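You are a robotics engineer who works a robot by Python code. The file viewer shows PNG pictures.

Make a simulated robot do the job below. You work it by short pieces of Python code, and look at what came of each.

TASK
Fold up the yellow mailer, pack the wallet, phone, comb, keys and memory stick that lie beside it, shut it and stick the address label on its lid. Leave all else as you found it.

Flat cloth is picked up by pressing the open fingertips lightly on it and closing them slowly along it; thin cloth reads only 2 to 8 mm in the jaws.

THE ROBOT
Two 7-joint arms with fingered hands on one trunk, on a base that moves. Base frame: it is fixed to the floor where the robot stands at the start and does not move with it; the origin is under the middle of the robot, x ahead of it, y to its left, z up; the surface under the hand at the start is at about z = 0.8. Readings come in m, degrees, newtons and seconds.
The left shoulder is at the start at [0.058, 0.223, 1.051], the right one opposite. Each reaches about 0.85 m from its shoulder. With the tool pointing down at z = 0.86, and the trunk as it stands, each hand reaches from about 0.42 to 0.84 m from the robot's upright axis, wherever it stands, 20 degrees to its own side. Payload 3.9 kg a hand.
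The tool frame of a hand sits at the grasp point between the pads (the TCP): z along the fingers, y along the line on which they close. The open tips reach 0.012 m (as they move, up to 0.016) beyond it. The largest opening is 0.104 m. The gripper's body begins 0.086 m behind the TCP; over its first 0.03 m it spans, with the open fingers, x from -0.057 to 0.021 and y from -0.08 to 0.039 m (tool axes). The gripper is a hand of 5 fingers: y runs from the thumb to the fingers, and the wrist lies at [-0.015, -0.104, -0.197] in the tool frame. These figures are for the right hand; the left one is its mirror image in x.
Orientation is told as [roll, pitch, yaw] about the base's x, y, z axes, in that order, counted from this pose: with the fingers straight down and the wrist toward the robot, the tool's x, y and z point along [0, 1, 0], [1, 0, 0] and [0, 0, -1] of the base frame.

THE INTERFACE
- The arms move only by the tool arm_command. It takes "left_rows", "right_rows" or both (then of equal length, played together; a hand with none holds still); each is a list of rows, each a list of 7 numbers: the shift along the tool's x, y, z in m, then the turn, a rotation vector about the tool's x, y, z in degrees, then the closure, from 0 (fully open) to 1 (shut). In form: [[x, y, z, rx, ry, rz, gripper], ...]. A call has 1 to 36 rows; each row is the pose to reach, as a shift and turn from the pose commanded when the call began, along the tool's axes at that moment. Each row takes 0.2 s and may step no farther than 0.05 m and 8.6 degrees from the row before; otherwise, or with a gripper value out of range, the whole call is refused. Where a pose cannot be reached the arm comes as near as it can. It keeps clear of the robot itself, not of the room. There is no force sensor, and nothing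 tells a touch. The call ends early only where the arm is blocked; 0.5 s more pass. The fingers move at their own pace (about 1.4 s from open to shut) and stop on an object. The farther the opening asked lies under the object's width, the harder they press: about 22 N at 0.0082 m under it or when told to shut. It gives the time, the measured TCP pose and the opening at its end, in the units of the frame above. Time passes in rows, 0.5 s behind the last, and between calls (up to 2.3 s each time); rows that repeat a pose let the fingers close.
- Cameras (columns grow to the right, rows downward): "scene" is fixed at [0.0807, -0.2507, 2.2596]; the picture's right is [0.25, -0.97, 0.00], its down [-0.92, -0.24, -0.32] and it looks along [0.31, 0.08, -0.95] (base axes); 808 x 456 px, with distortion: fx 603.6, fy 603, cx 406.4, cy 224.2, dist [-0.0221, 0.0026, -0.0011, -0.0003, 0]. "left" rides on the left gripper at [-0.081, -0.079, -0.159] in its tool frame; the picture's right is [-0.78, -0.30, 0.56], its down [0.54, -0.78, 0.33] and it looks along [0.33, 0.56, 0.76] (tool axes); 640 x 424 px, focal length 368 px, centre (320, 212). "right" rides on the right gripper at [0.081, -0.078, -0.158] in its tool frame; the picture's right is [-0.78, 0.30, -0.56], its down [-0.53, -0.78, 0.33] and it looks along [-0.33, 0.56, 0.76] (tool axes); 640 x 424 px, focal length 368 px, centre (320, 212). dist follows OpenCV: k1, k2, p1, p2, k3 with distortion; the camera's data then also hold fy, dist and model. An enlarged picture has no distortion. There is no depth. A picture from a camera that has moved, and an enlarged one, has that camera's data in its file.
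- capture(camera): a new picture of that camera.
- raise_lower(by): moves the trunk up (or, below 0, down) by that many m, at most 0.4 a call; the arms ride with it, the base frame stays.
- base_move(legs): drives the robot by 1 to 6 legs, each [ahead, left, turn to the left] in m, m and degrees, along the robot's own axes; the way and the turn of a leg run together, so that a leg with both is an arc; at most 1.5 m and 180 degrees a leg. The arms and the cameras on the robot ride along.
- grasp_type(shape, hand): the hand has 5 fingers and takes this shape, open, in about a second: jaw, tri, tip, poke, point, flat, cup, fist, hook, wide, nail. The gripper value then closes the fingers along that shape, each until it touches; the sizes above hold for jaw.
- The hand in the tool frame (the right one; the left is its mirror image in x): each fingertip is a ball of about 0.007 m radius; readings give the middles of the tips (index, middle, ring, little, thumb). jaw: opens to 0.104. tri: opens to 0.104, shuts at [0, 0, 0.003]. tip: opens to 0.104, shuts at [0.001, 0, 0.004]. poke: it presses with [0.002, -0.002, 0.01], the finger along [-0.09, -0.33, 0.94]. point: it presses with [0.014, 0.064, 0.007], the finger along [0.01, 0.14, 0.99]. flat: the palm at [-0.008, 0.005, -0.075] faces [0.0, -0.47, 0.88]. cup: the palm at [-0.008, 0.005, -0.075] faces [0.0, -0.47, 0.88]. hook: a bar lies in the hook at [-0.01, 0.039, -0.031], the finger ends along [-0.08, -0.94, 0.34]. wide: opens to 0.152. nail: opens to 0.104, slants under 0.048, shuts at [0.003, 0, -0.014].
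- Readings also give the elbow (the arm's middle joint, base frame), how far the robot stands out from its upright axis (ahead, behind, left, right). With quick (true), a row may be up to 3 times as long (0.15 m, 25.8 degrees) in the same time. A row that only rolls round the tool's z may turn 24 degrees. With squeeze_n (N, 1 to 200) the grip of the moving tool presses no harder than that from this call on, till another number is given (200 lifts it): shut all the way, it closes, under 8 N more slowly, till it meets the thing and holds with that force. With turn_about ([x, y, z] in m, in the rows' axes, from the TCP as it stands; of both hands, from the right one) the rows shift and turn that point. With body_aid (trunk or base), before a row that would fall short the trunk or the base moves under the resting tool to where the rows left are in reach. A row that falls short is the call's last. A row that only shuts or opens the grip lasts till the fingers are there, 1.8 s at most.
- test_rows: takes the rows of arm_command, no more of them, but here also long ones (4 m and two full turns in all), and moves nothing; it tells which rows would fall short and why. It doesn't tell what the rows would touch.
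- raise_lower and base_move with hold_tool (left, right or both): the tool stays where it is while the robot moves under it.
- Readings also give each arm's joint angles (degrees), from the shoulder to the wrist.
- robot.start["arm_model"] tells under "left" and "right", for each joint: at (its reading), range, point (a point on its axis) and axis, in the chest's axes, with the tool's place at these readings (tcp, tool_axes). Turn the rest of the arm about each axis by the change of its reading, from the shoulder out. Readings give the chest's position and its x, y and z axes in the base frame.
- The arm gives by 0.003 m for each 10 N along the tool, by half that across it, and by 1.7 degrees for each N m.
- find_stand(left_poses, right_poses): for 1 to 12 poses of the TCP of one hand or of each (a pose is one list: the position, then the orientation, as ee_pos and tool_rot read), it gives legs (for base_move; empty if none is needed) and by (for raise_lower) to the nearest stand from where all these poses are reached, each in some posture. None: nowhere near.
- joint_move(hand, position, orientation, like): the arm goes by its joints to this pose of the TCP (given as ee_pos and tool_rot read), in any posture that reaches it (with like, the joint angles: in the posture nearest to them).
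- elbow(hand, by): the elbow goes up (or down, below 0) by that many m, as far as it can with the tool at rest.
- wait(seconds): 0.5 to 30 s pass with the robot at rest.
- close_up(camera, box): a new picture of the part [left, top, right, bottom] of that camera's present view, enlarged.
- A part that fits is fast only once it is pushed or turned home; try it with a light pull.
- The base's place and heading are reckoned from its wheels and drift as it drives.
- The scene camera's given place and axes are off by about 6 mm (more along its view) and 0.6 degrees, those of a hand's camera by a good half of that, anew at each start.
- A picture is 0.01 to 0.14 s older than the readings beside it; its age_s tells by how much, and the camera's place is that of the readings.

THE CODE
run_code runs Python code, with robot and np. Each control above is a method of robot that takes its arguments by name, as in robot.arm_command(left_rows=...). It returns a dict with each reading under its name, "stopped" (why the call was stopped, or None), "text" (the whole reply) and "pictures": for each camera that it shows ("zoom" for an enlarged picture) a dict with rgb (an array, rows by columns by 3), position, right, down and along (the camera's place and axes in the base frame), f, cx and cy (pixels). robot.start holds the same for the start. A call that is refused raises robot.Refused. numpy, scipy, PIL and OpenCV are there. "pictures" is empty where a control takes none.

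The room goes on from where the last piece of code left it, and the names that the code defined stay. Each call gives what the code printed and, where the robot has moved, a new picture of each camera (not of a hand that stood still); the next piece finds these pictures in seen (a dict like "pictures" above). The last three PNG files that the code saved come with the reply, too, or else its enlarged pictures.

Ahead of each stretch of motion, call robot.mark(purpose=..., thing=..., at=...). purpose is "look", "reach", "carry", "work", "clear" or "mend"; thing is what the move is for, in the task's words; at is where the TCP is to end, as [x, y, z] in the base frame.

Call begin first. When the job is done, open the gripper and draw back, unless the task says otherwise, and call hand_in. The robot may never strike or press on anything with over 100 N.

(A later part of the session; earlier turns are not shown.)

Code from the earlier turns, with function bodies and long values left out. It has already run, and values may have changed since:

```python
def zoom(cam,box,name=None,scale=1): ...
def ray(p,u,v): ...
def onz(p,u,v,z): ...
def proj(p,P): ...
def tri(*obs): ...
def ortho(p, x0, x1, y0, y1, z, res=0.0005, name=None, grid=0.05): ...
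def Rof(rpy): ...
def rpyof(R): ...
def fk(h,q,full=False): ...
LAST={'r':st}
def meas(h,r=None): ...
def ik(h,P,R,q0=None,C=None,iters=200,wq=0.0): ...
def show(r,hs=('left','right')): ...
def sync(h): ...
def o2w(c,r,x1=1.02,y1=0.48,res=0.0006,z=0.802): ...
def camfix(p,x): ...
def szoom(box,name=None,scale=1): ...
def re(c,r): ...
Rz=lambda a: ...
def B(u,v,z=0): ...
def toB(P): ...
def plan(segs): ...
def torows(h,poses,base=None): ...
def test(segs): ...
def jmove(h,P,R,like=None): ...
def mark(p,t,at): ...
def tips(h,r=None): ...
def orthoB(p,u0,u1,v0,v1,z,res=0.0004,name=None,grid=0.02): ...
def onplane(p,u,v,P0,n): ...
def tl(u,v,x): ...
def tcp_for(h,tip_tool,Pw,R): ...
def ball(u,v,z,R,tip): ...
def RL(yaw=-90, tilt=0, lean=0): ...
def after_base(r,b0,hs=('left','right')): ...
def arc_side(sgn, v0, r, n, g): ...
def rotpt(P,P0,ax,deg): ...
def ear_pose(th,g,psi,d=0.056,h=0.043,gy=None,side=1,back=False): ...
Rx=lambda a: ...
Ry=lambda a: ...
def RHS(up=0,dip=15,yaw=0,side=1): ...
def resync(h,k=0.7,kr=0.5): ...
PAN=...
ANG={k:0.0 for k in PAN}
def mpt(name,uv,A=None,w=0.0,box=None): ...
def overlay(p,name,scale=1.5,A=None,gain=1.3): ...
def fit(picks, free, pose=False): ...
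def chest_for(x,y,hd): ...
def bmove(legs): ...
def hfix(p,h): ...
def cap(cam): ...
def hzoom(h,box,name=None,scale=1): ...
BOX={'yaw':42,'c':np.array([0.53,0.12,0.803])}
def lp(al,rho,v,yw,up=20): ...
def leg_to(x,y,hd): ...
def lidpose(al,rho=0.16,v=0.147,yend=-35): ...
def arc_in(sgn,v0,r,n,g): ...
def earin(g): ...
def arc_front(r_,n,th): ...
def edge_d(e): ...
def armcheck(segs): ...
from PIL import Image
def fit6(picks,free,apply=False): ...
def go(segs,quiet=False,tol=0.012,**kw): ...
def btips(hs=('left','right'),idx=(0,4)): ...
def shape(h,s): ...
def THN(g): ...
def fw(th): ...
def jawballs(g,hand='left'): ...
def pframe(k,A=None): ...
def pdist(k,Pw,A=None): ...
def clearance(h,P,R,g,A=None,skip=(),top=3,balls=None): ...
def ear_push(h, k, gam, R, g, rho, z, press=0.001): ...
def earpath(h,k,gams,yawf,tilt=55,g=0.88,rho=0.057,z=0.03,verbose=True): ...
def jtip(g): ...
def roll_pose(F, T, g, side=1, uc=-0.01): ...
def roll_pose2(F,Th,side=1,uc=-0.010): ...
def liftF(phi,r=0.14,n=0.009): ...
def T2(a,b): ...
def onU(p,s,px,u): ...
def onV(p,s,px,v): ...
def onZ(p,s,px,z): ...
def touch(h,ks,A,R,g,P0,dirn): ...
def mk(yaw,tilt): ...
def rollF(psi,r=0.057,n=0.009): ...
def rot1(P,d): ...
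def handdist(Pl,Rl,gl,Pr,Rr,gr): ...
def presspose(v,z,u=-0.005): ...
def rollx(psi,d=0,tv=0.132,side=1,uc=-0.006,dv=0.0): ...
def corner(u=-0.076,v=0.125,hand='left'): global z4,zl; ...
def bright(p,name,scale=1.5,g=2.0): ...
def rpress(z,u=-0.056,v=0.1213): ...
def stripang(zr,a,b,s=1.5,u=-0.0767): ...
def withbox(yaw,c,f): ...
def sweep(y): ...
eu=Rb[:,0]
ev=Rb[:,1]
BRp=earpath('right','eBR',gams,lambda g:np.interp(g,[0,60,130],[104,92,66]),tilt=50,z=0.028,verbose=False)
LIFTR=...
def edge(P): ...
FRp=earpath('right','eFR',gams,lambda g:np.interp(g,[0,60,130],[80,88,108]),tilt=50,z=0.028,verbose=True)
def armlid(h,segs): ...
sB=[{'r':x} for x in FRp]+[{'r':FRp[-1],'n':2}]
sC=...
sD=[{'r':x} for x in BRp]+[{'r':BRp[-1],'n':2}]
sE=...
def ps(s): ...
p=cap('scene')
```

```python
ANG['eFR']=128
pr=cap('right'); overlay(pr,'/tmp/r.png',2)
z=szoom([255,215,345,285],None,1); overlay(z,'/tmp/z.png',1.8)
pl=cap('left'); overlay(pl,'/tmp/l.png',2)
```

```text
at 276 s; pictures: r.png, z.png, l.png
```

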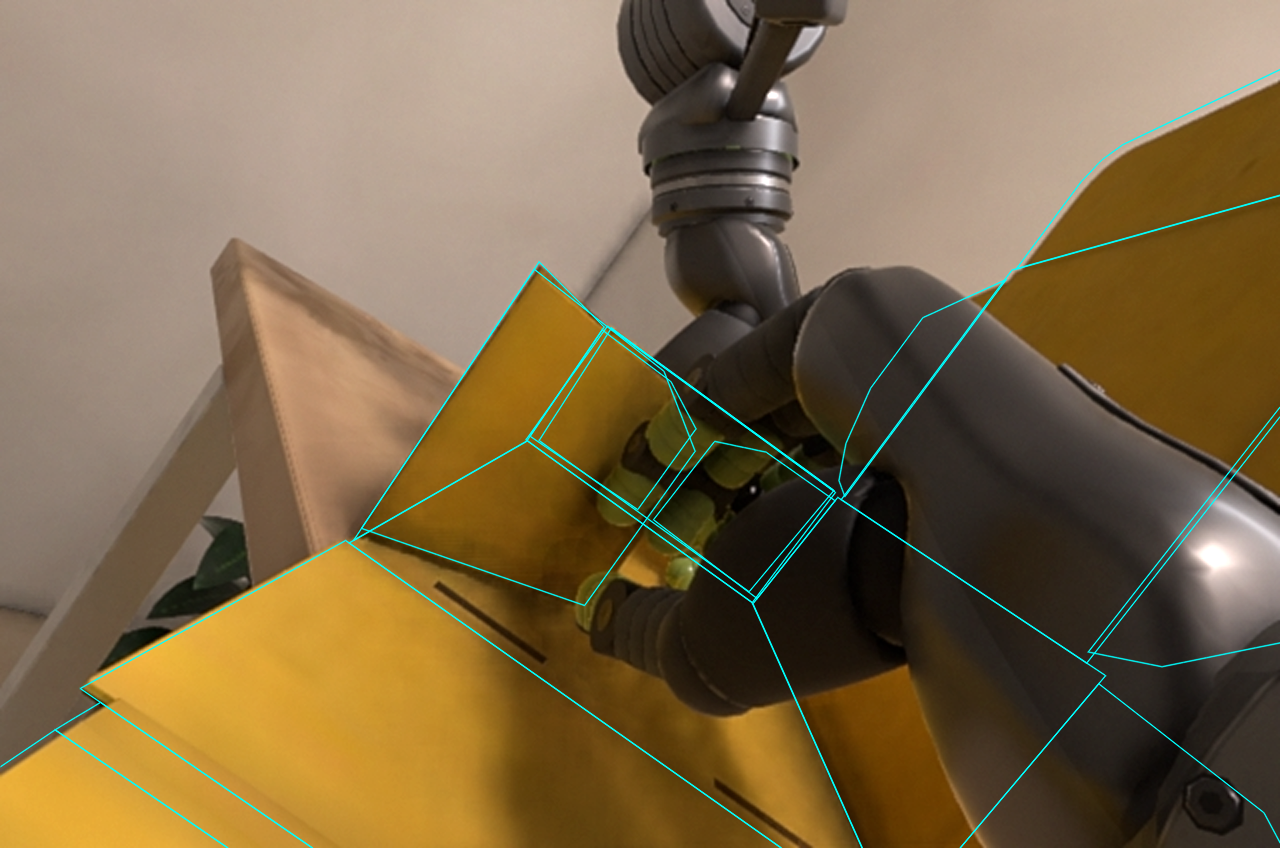

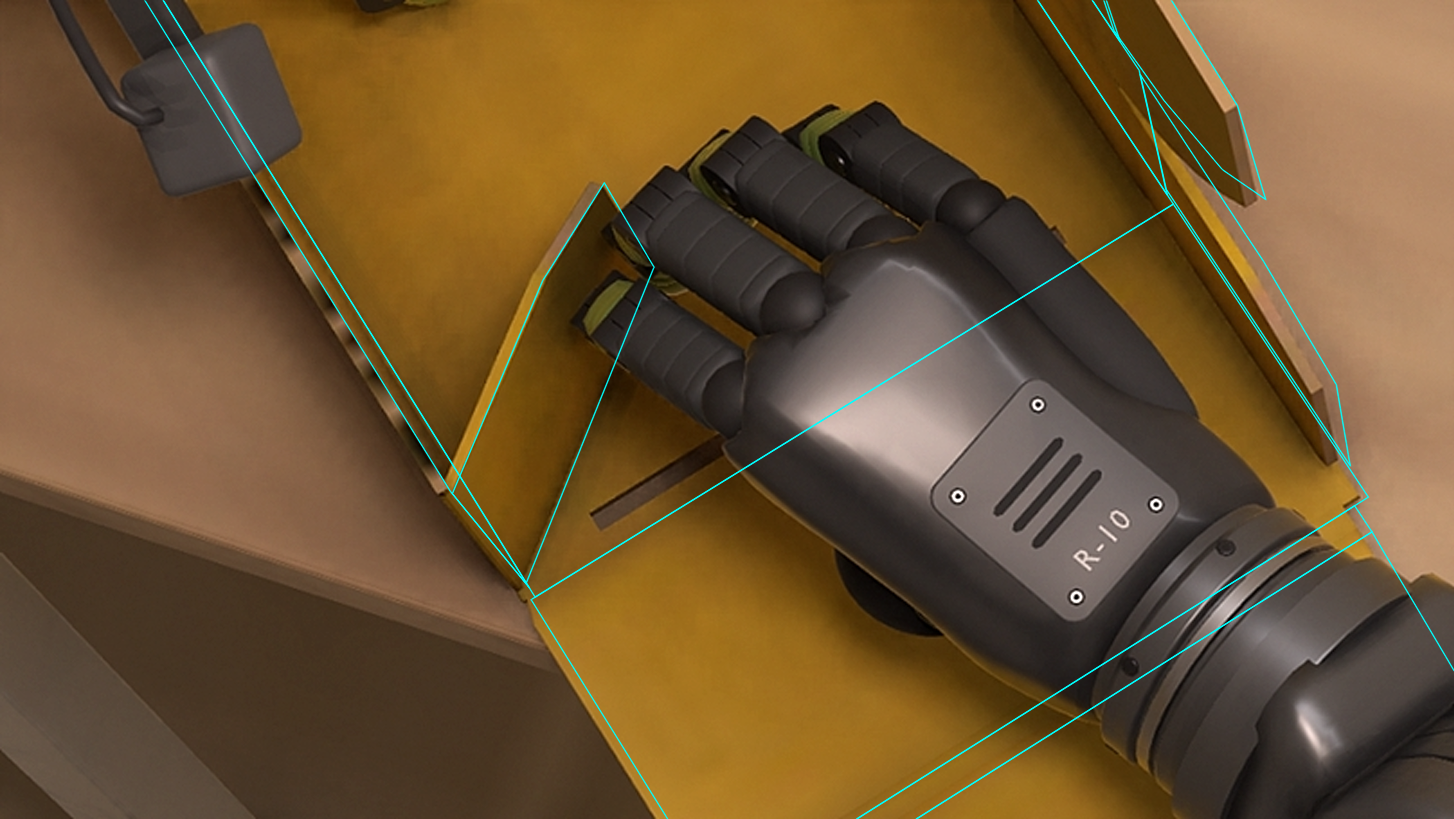

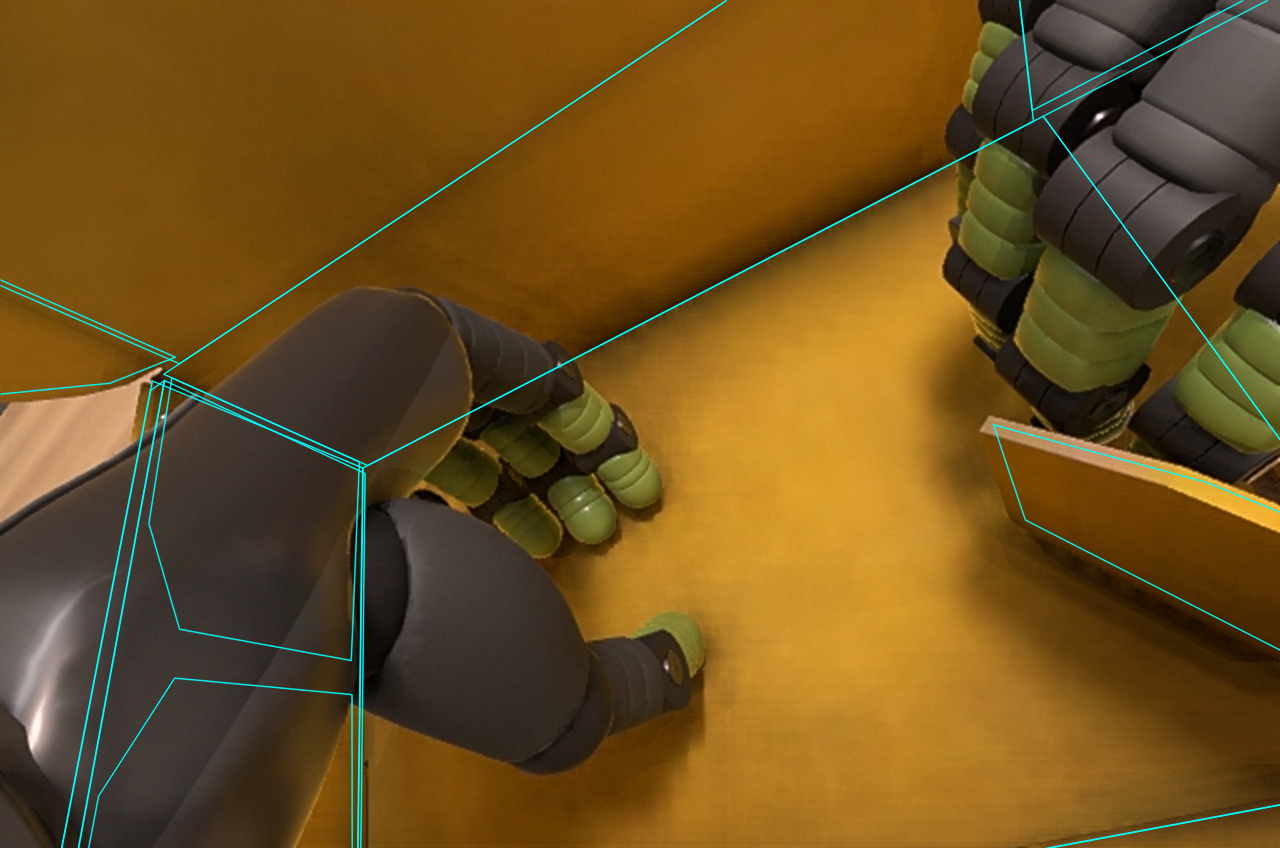

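```python
mark('reach','yellow mailer: back right ear',sC[-1]['r'][0])
go(sC,tol=0.02)
ANG['eFR']=90
pr=cap('right'); overlay(pr,'/tmp/r.png',2)
z=szoom([255,215,365,295],None,1); overlay(z,'/tmp/z.png',1.8)
```

```text
right [ 0.4838 -0.0422  0.8385] [0.3, -49.9, 62.8] gap 0.0112 err mm [ 0.6 -1.9  3.5] deg [-0.   0.2  0.2] q [76.6, 64.7, -118.5, 106.5, -98.6, -36.7, 168.0]
at 278 s; pictures: scene, right, r.png, z.png
```

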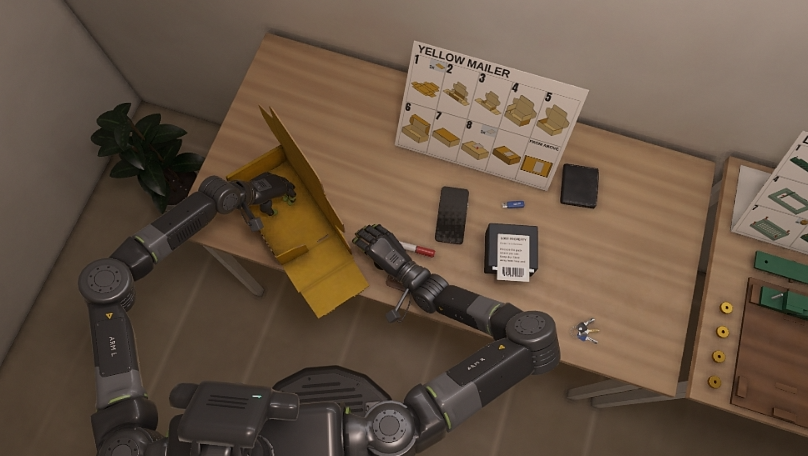

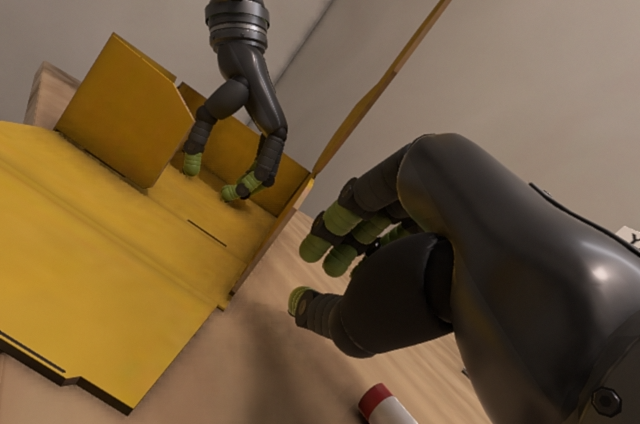

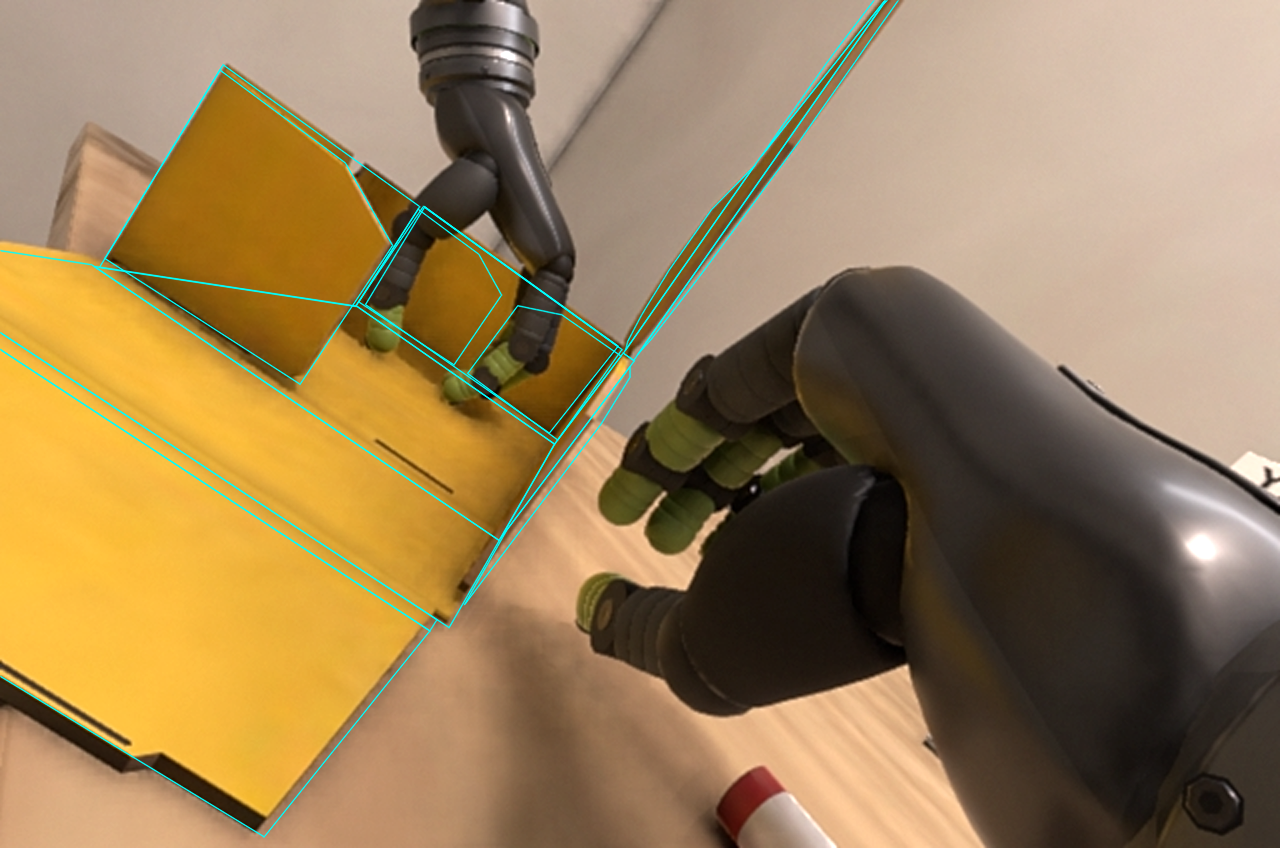

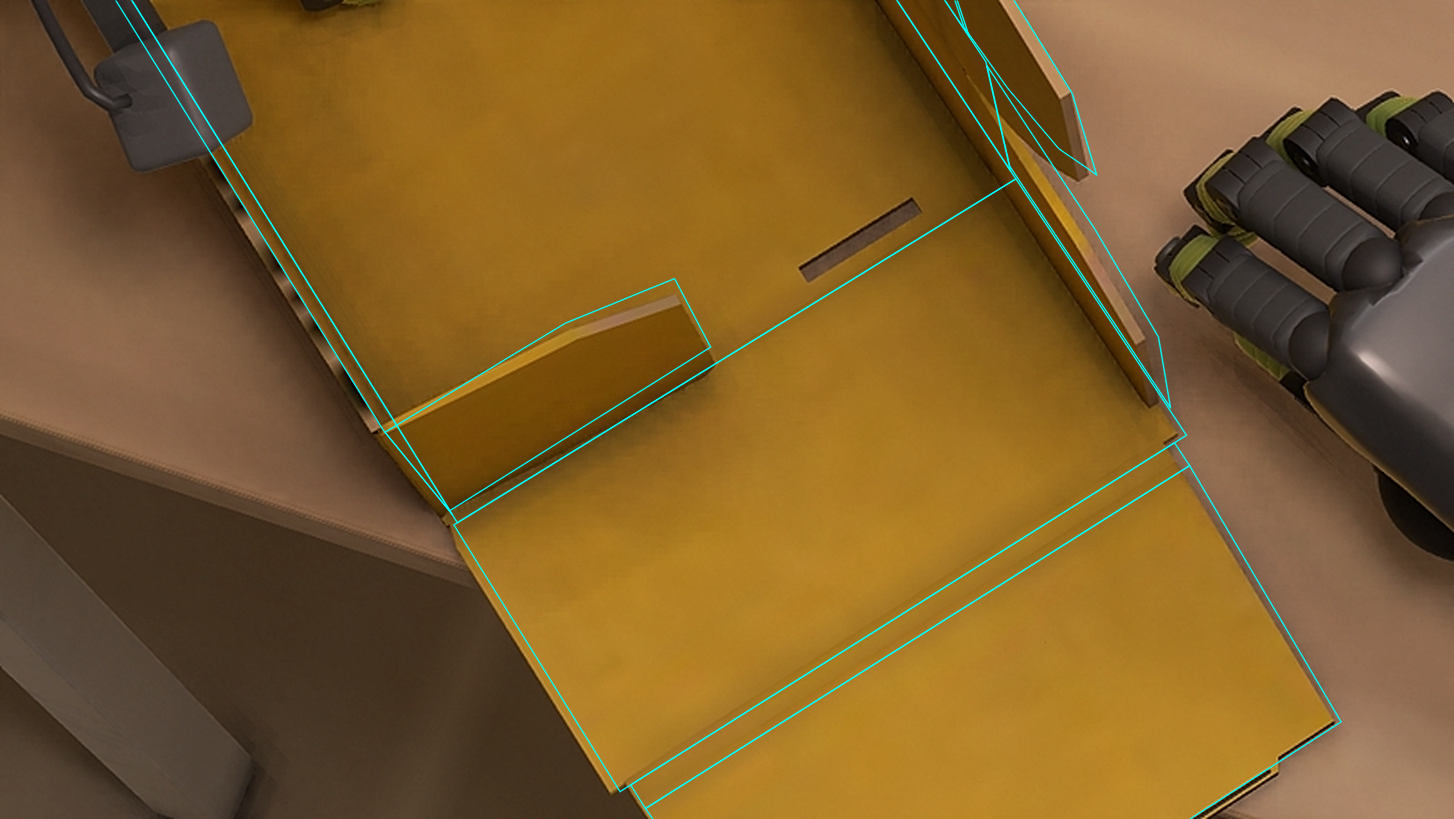

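```python
ANG['eFR']=87
mark('work','yellow mailer: fold back right ear',sD[-1]['r'][0])
go(sD,tol=0.02)
ANG['eBR']=128
pr=cap('right'); overlay(pr,'/tmp/r.png',2)
z=szoom([255,215,365,295],None,1); overlay(z,'/tmp/z.png',1.8)
pl=cap('left'); overlay(pl,'/tmp/l.png',2)
```

```text
right [0.4716 0.0961 0.8318] [0.2, -49.6, 25.4] gap 0.0118 err mm [-1.  -0.8  0.8] deg [-0.1  0.4  0. ] q [62.2, 29.9, -104.2, 109.3, -36.5, -82.2, 106.5]
at 281 s; pictures: scene, right, r.png, z.png, l.png
```

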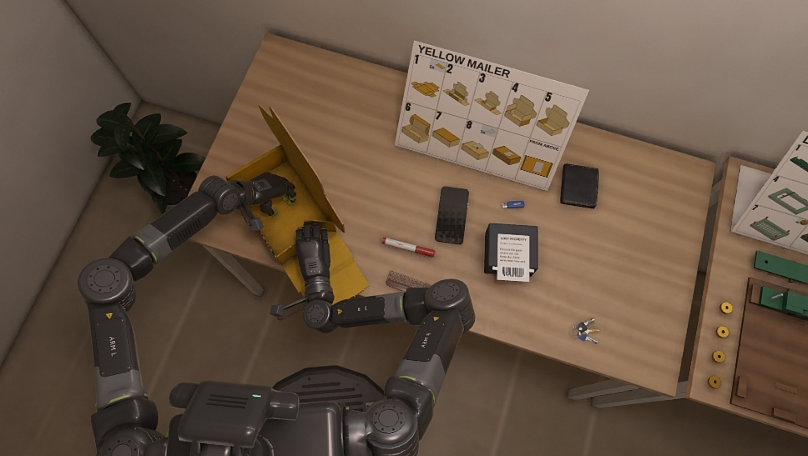

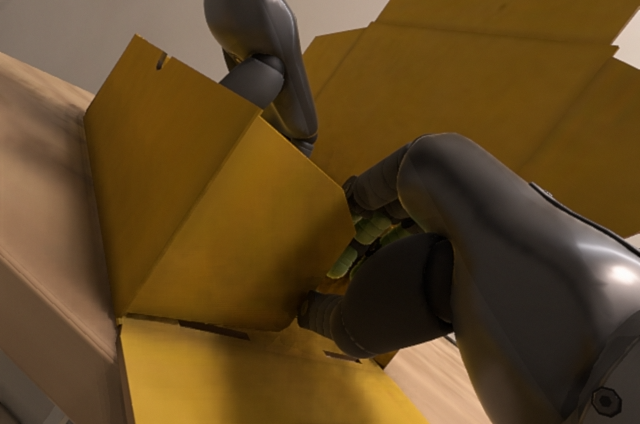

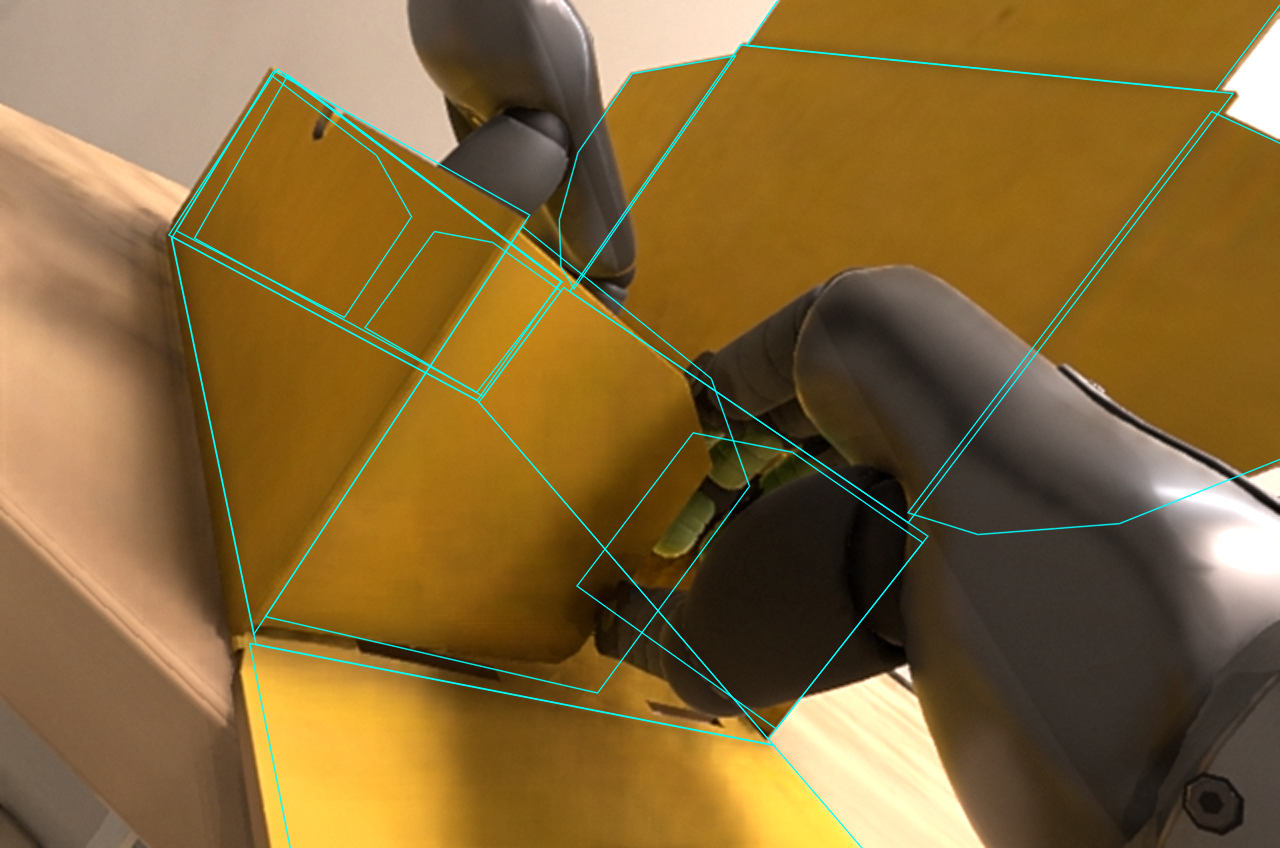

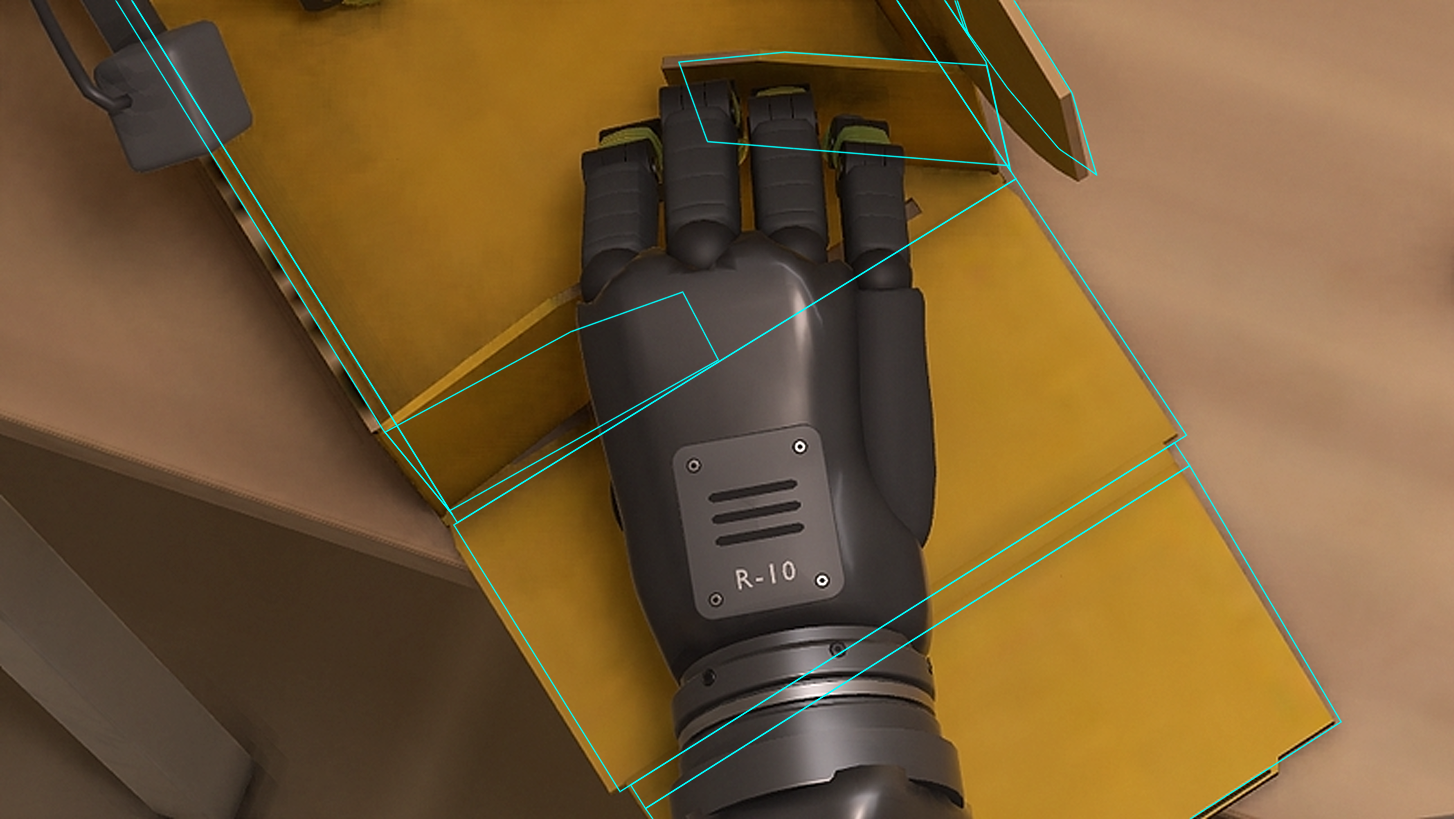

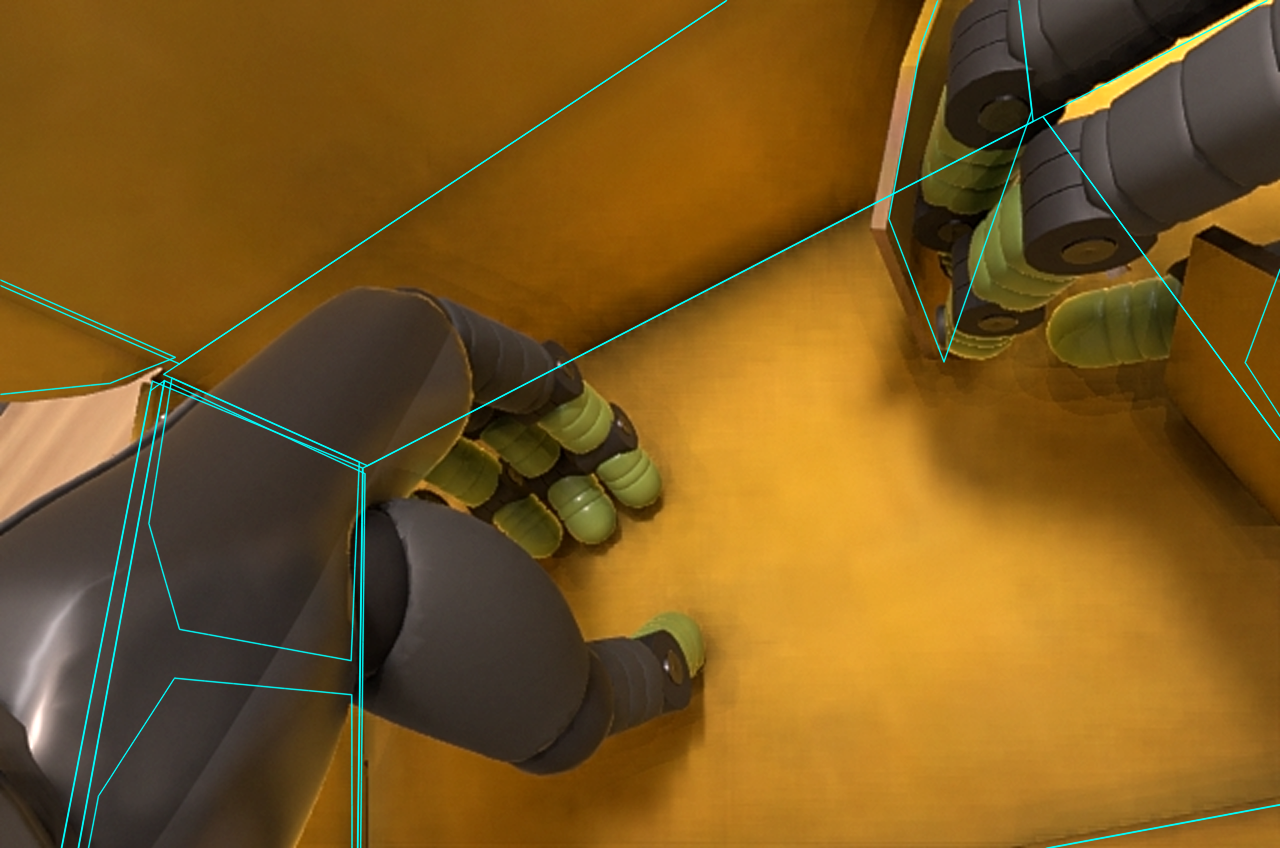

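```python
mark('reach','yellow mailer: right side wall',sE[-1]['r'][0])
go(sE[:4],tol=0.02)
ANG['eBR']=88; ANG['eFR']=88
pr=cap('right'); overlay(pr,'/tmp/r.png',2)
z=szoom([255,205,345,275],None,1); overlay(z,'/tmp/z.png',1.8); Image.fromarray(z['rgb']).resize((1454,820)).save('/tmp/z2.png')
```

```text
right [ 0.3574 -0.015   0.8448] [0.0, -59.9, 49.1] gap 0.0294 err mm [-0.4 -0.9 -2.2] deg [-0.1  0.1  0.3] q [57.6, 57.7, -119.4, 126.3, -79.6, -69.0, 124.5]
at 283 s; pictures: scene, right, r.png, z.png, z2.png
```

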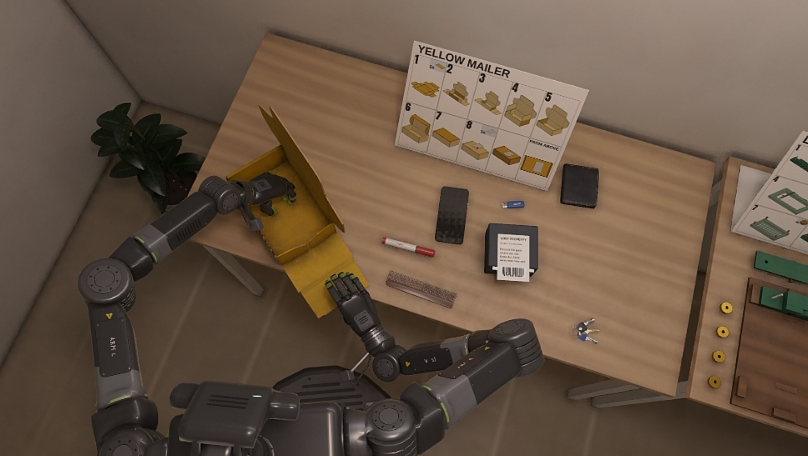

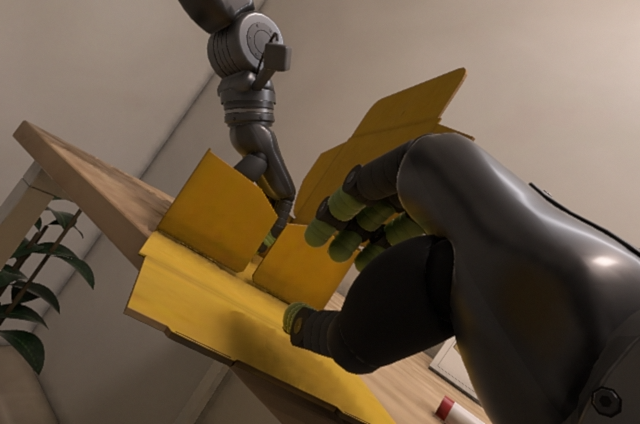

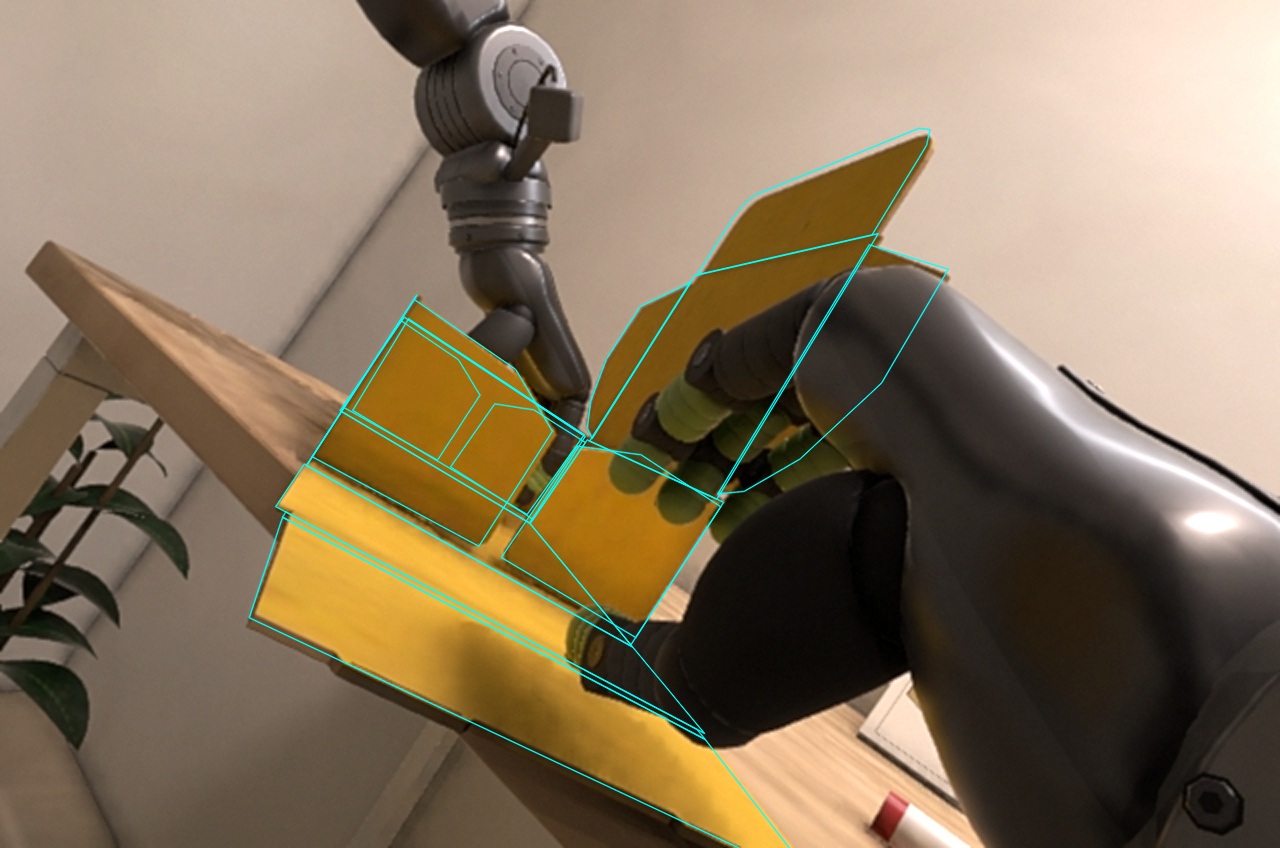

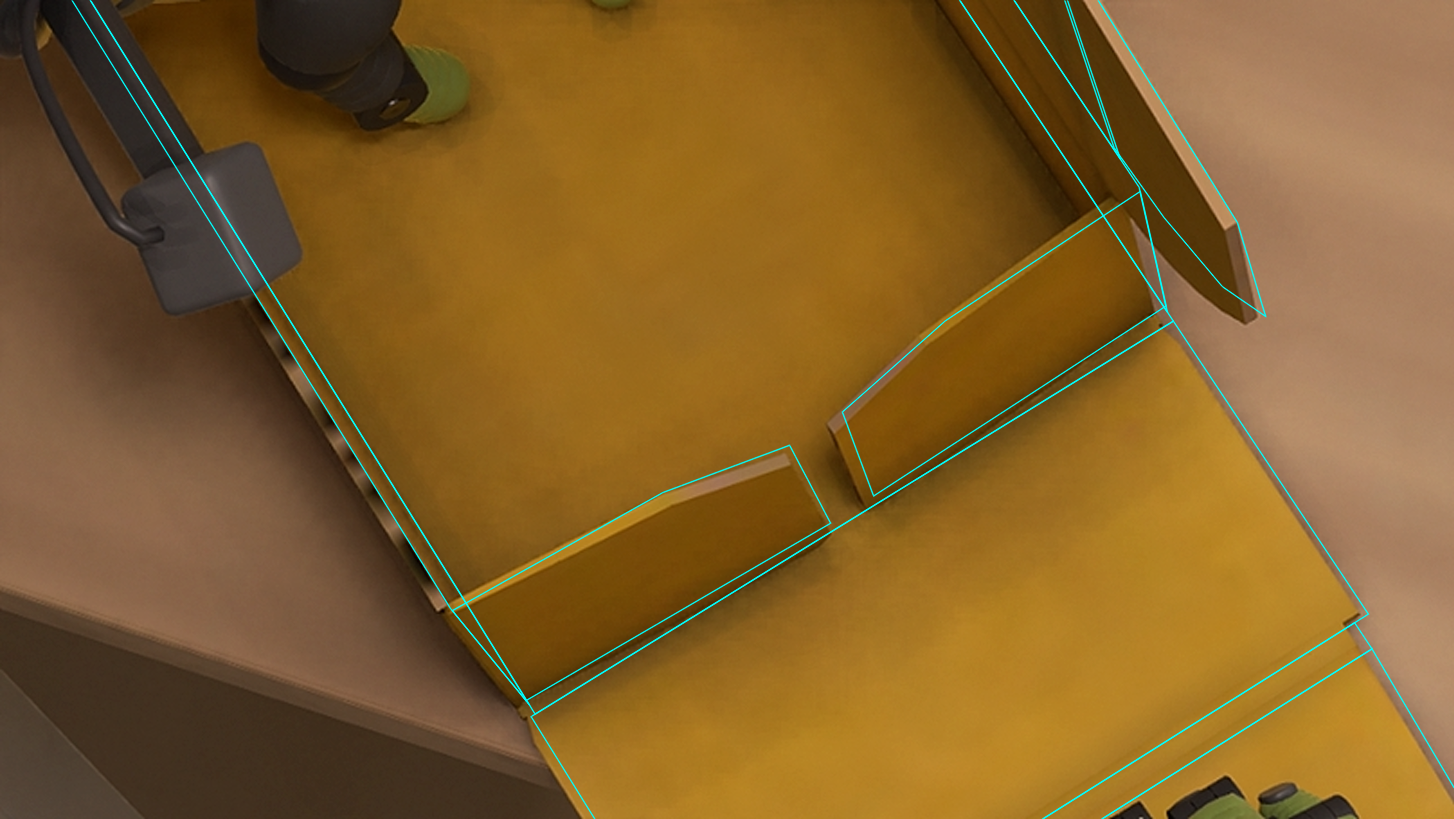

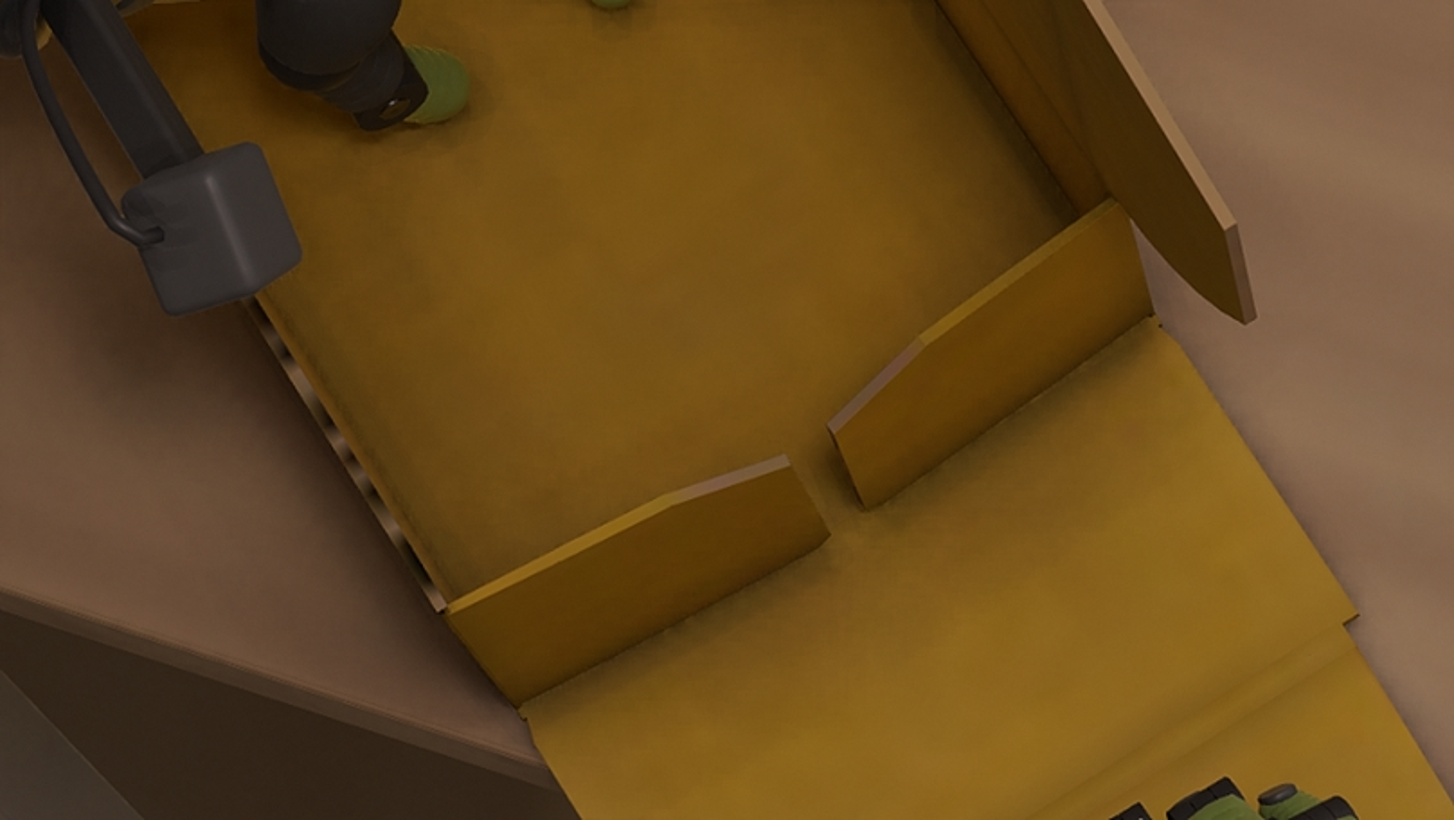

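```python
zr=hzoom('right',[130,130,370,330],None,1); bright(zr,'/tmp/a.png',2.2,1.6); overlay(zr,'/tmp/b.png',2.2)
for k in ['eFR','eBR','outR','stR','inR','front','back']: print(k,np.round(PAN[k][3],4).tolist())
```

```text
eFR [[-0.083, -0.1235], [-0.083, -0.198], [-0.14, -0.199], [-0.154, -0.172], [-0.156, -0.1235]]
eBR [[0.085, -0.1235], [0.085, -0.199], [0.142, -0.199], [0.155, -0.172], [0.157, -0.1235]]
outR [[-0.0805, -0.126], [-0.0805, -0.206], [0.081, -0.206], [0.081, -0.126]]
stR [[-0.0775, -0.206], [-0.0775, -0.213], [0.0775, -0.213], [0.0775, -0.206]]
inR [[-0.0775, -0.213], [-0.0737, -0.288], [0.0737, -0.288], [0.0775, -0.213]]
front [[-0.0795, 0.1235], [-0.158, 0.1235], [-0.158, -0.1235], [-0.0795, -0.1235]]
back [[0.081, 0.1235], [0.1595, 0.1235], [0.1595, -0.1235], [0.081, -0.1235]]
at 283 s; pictures: a.png, b.png
```

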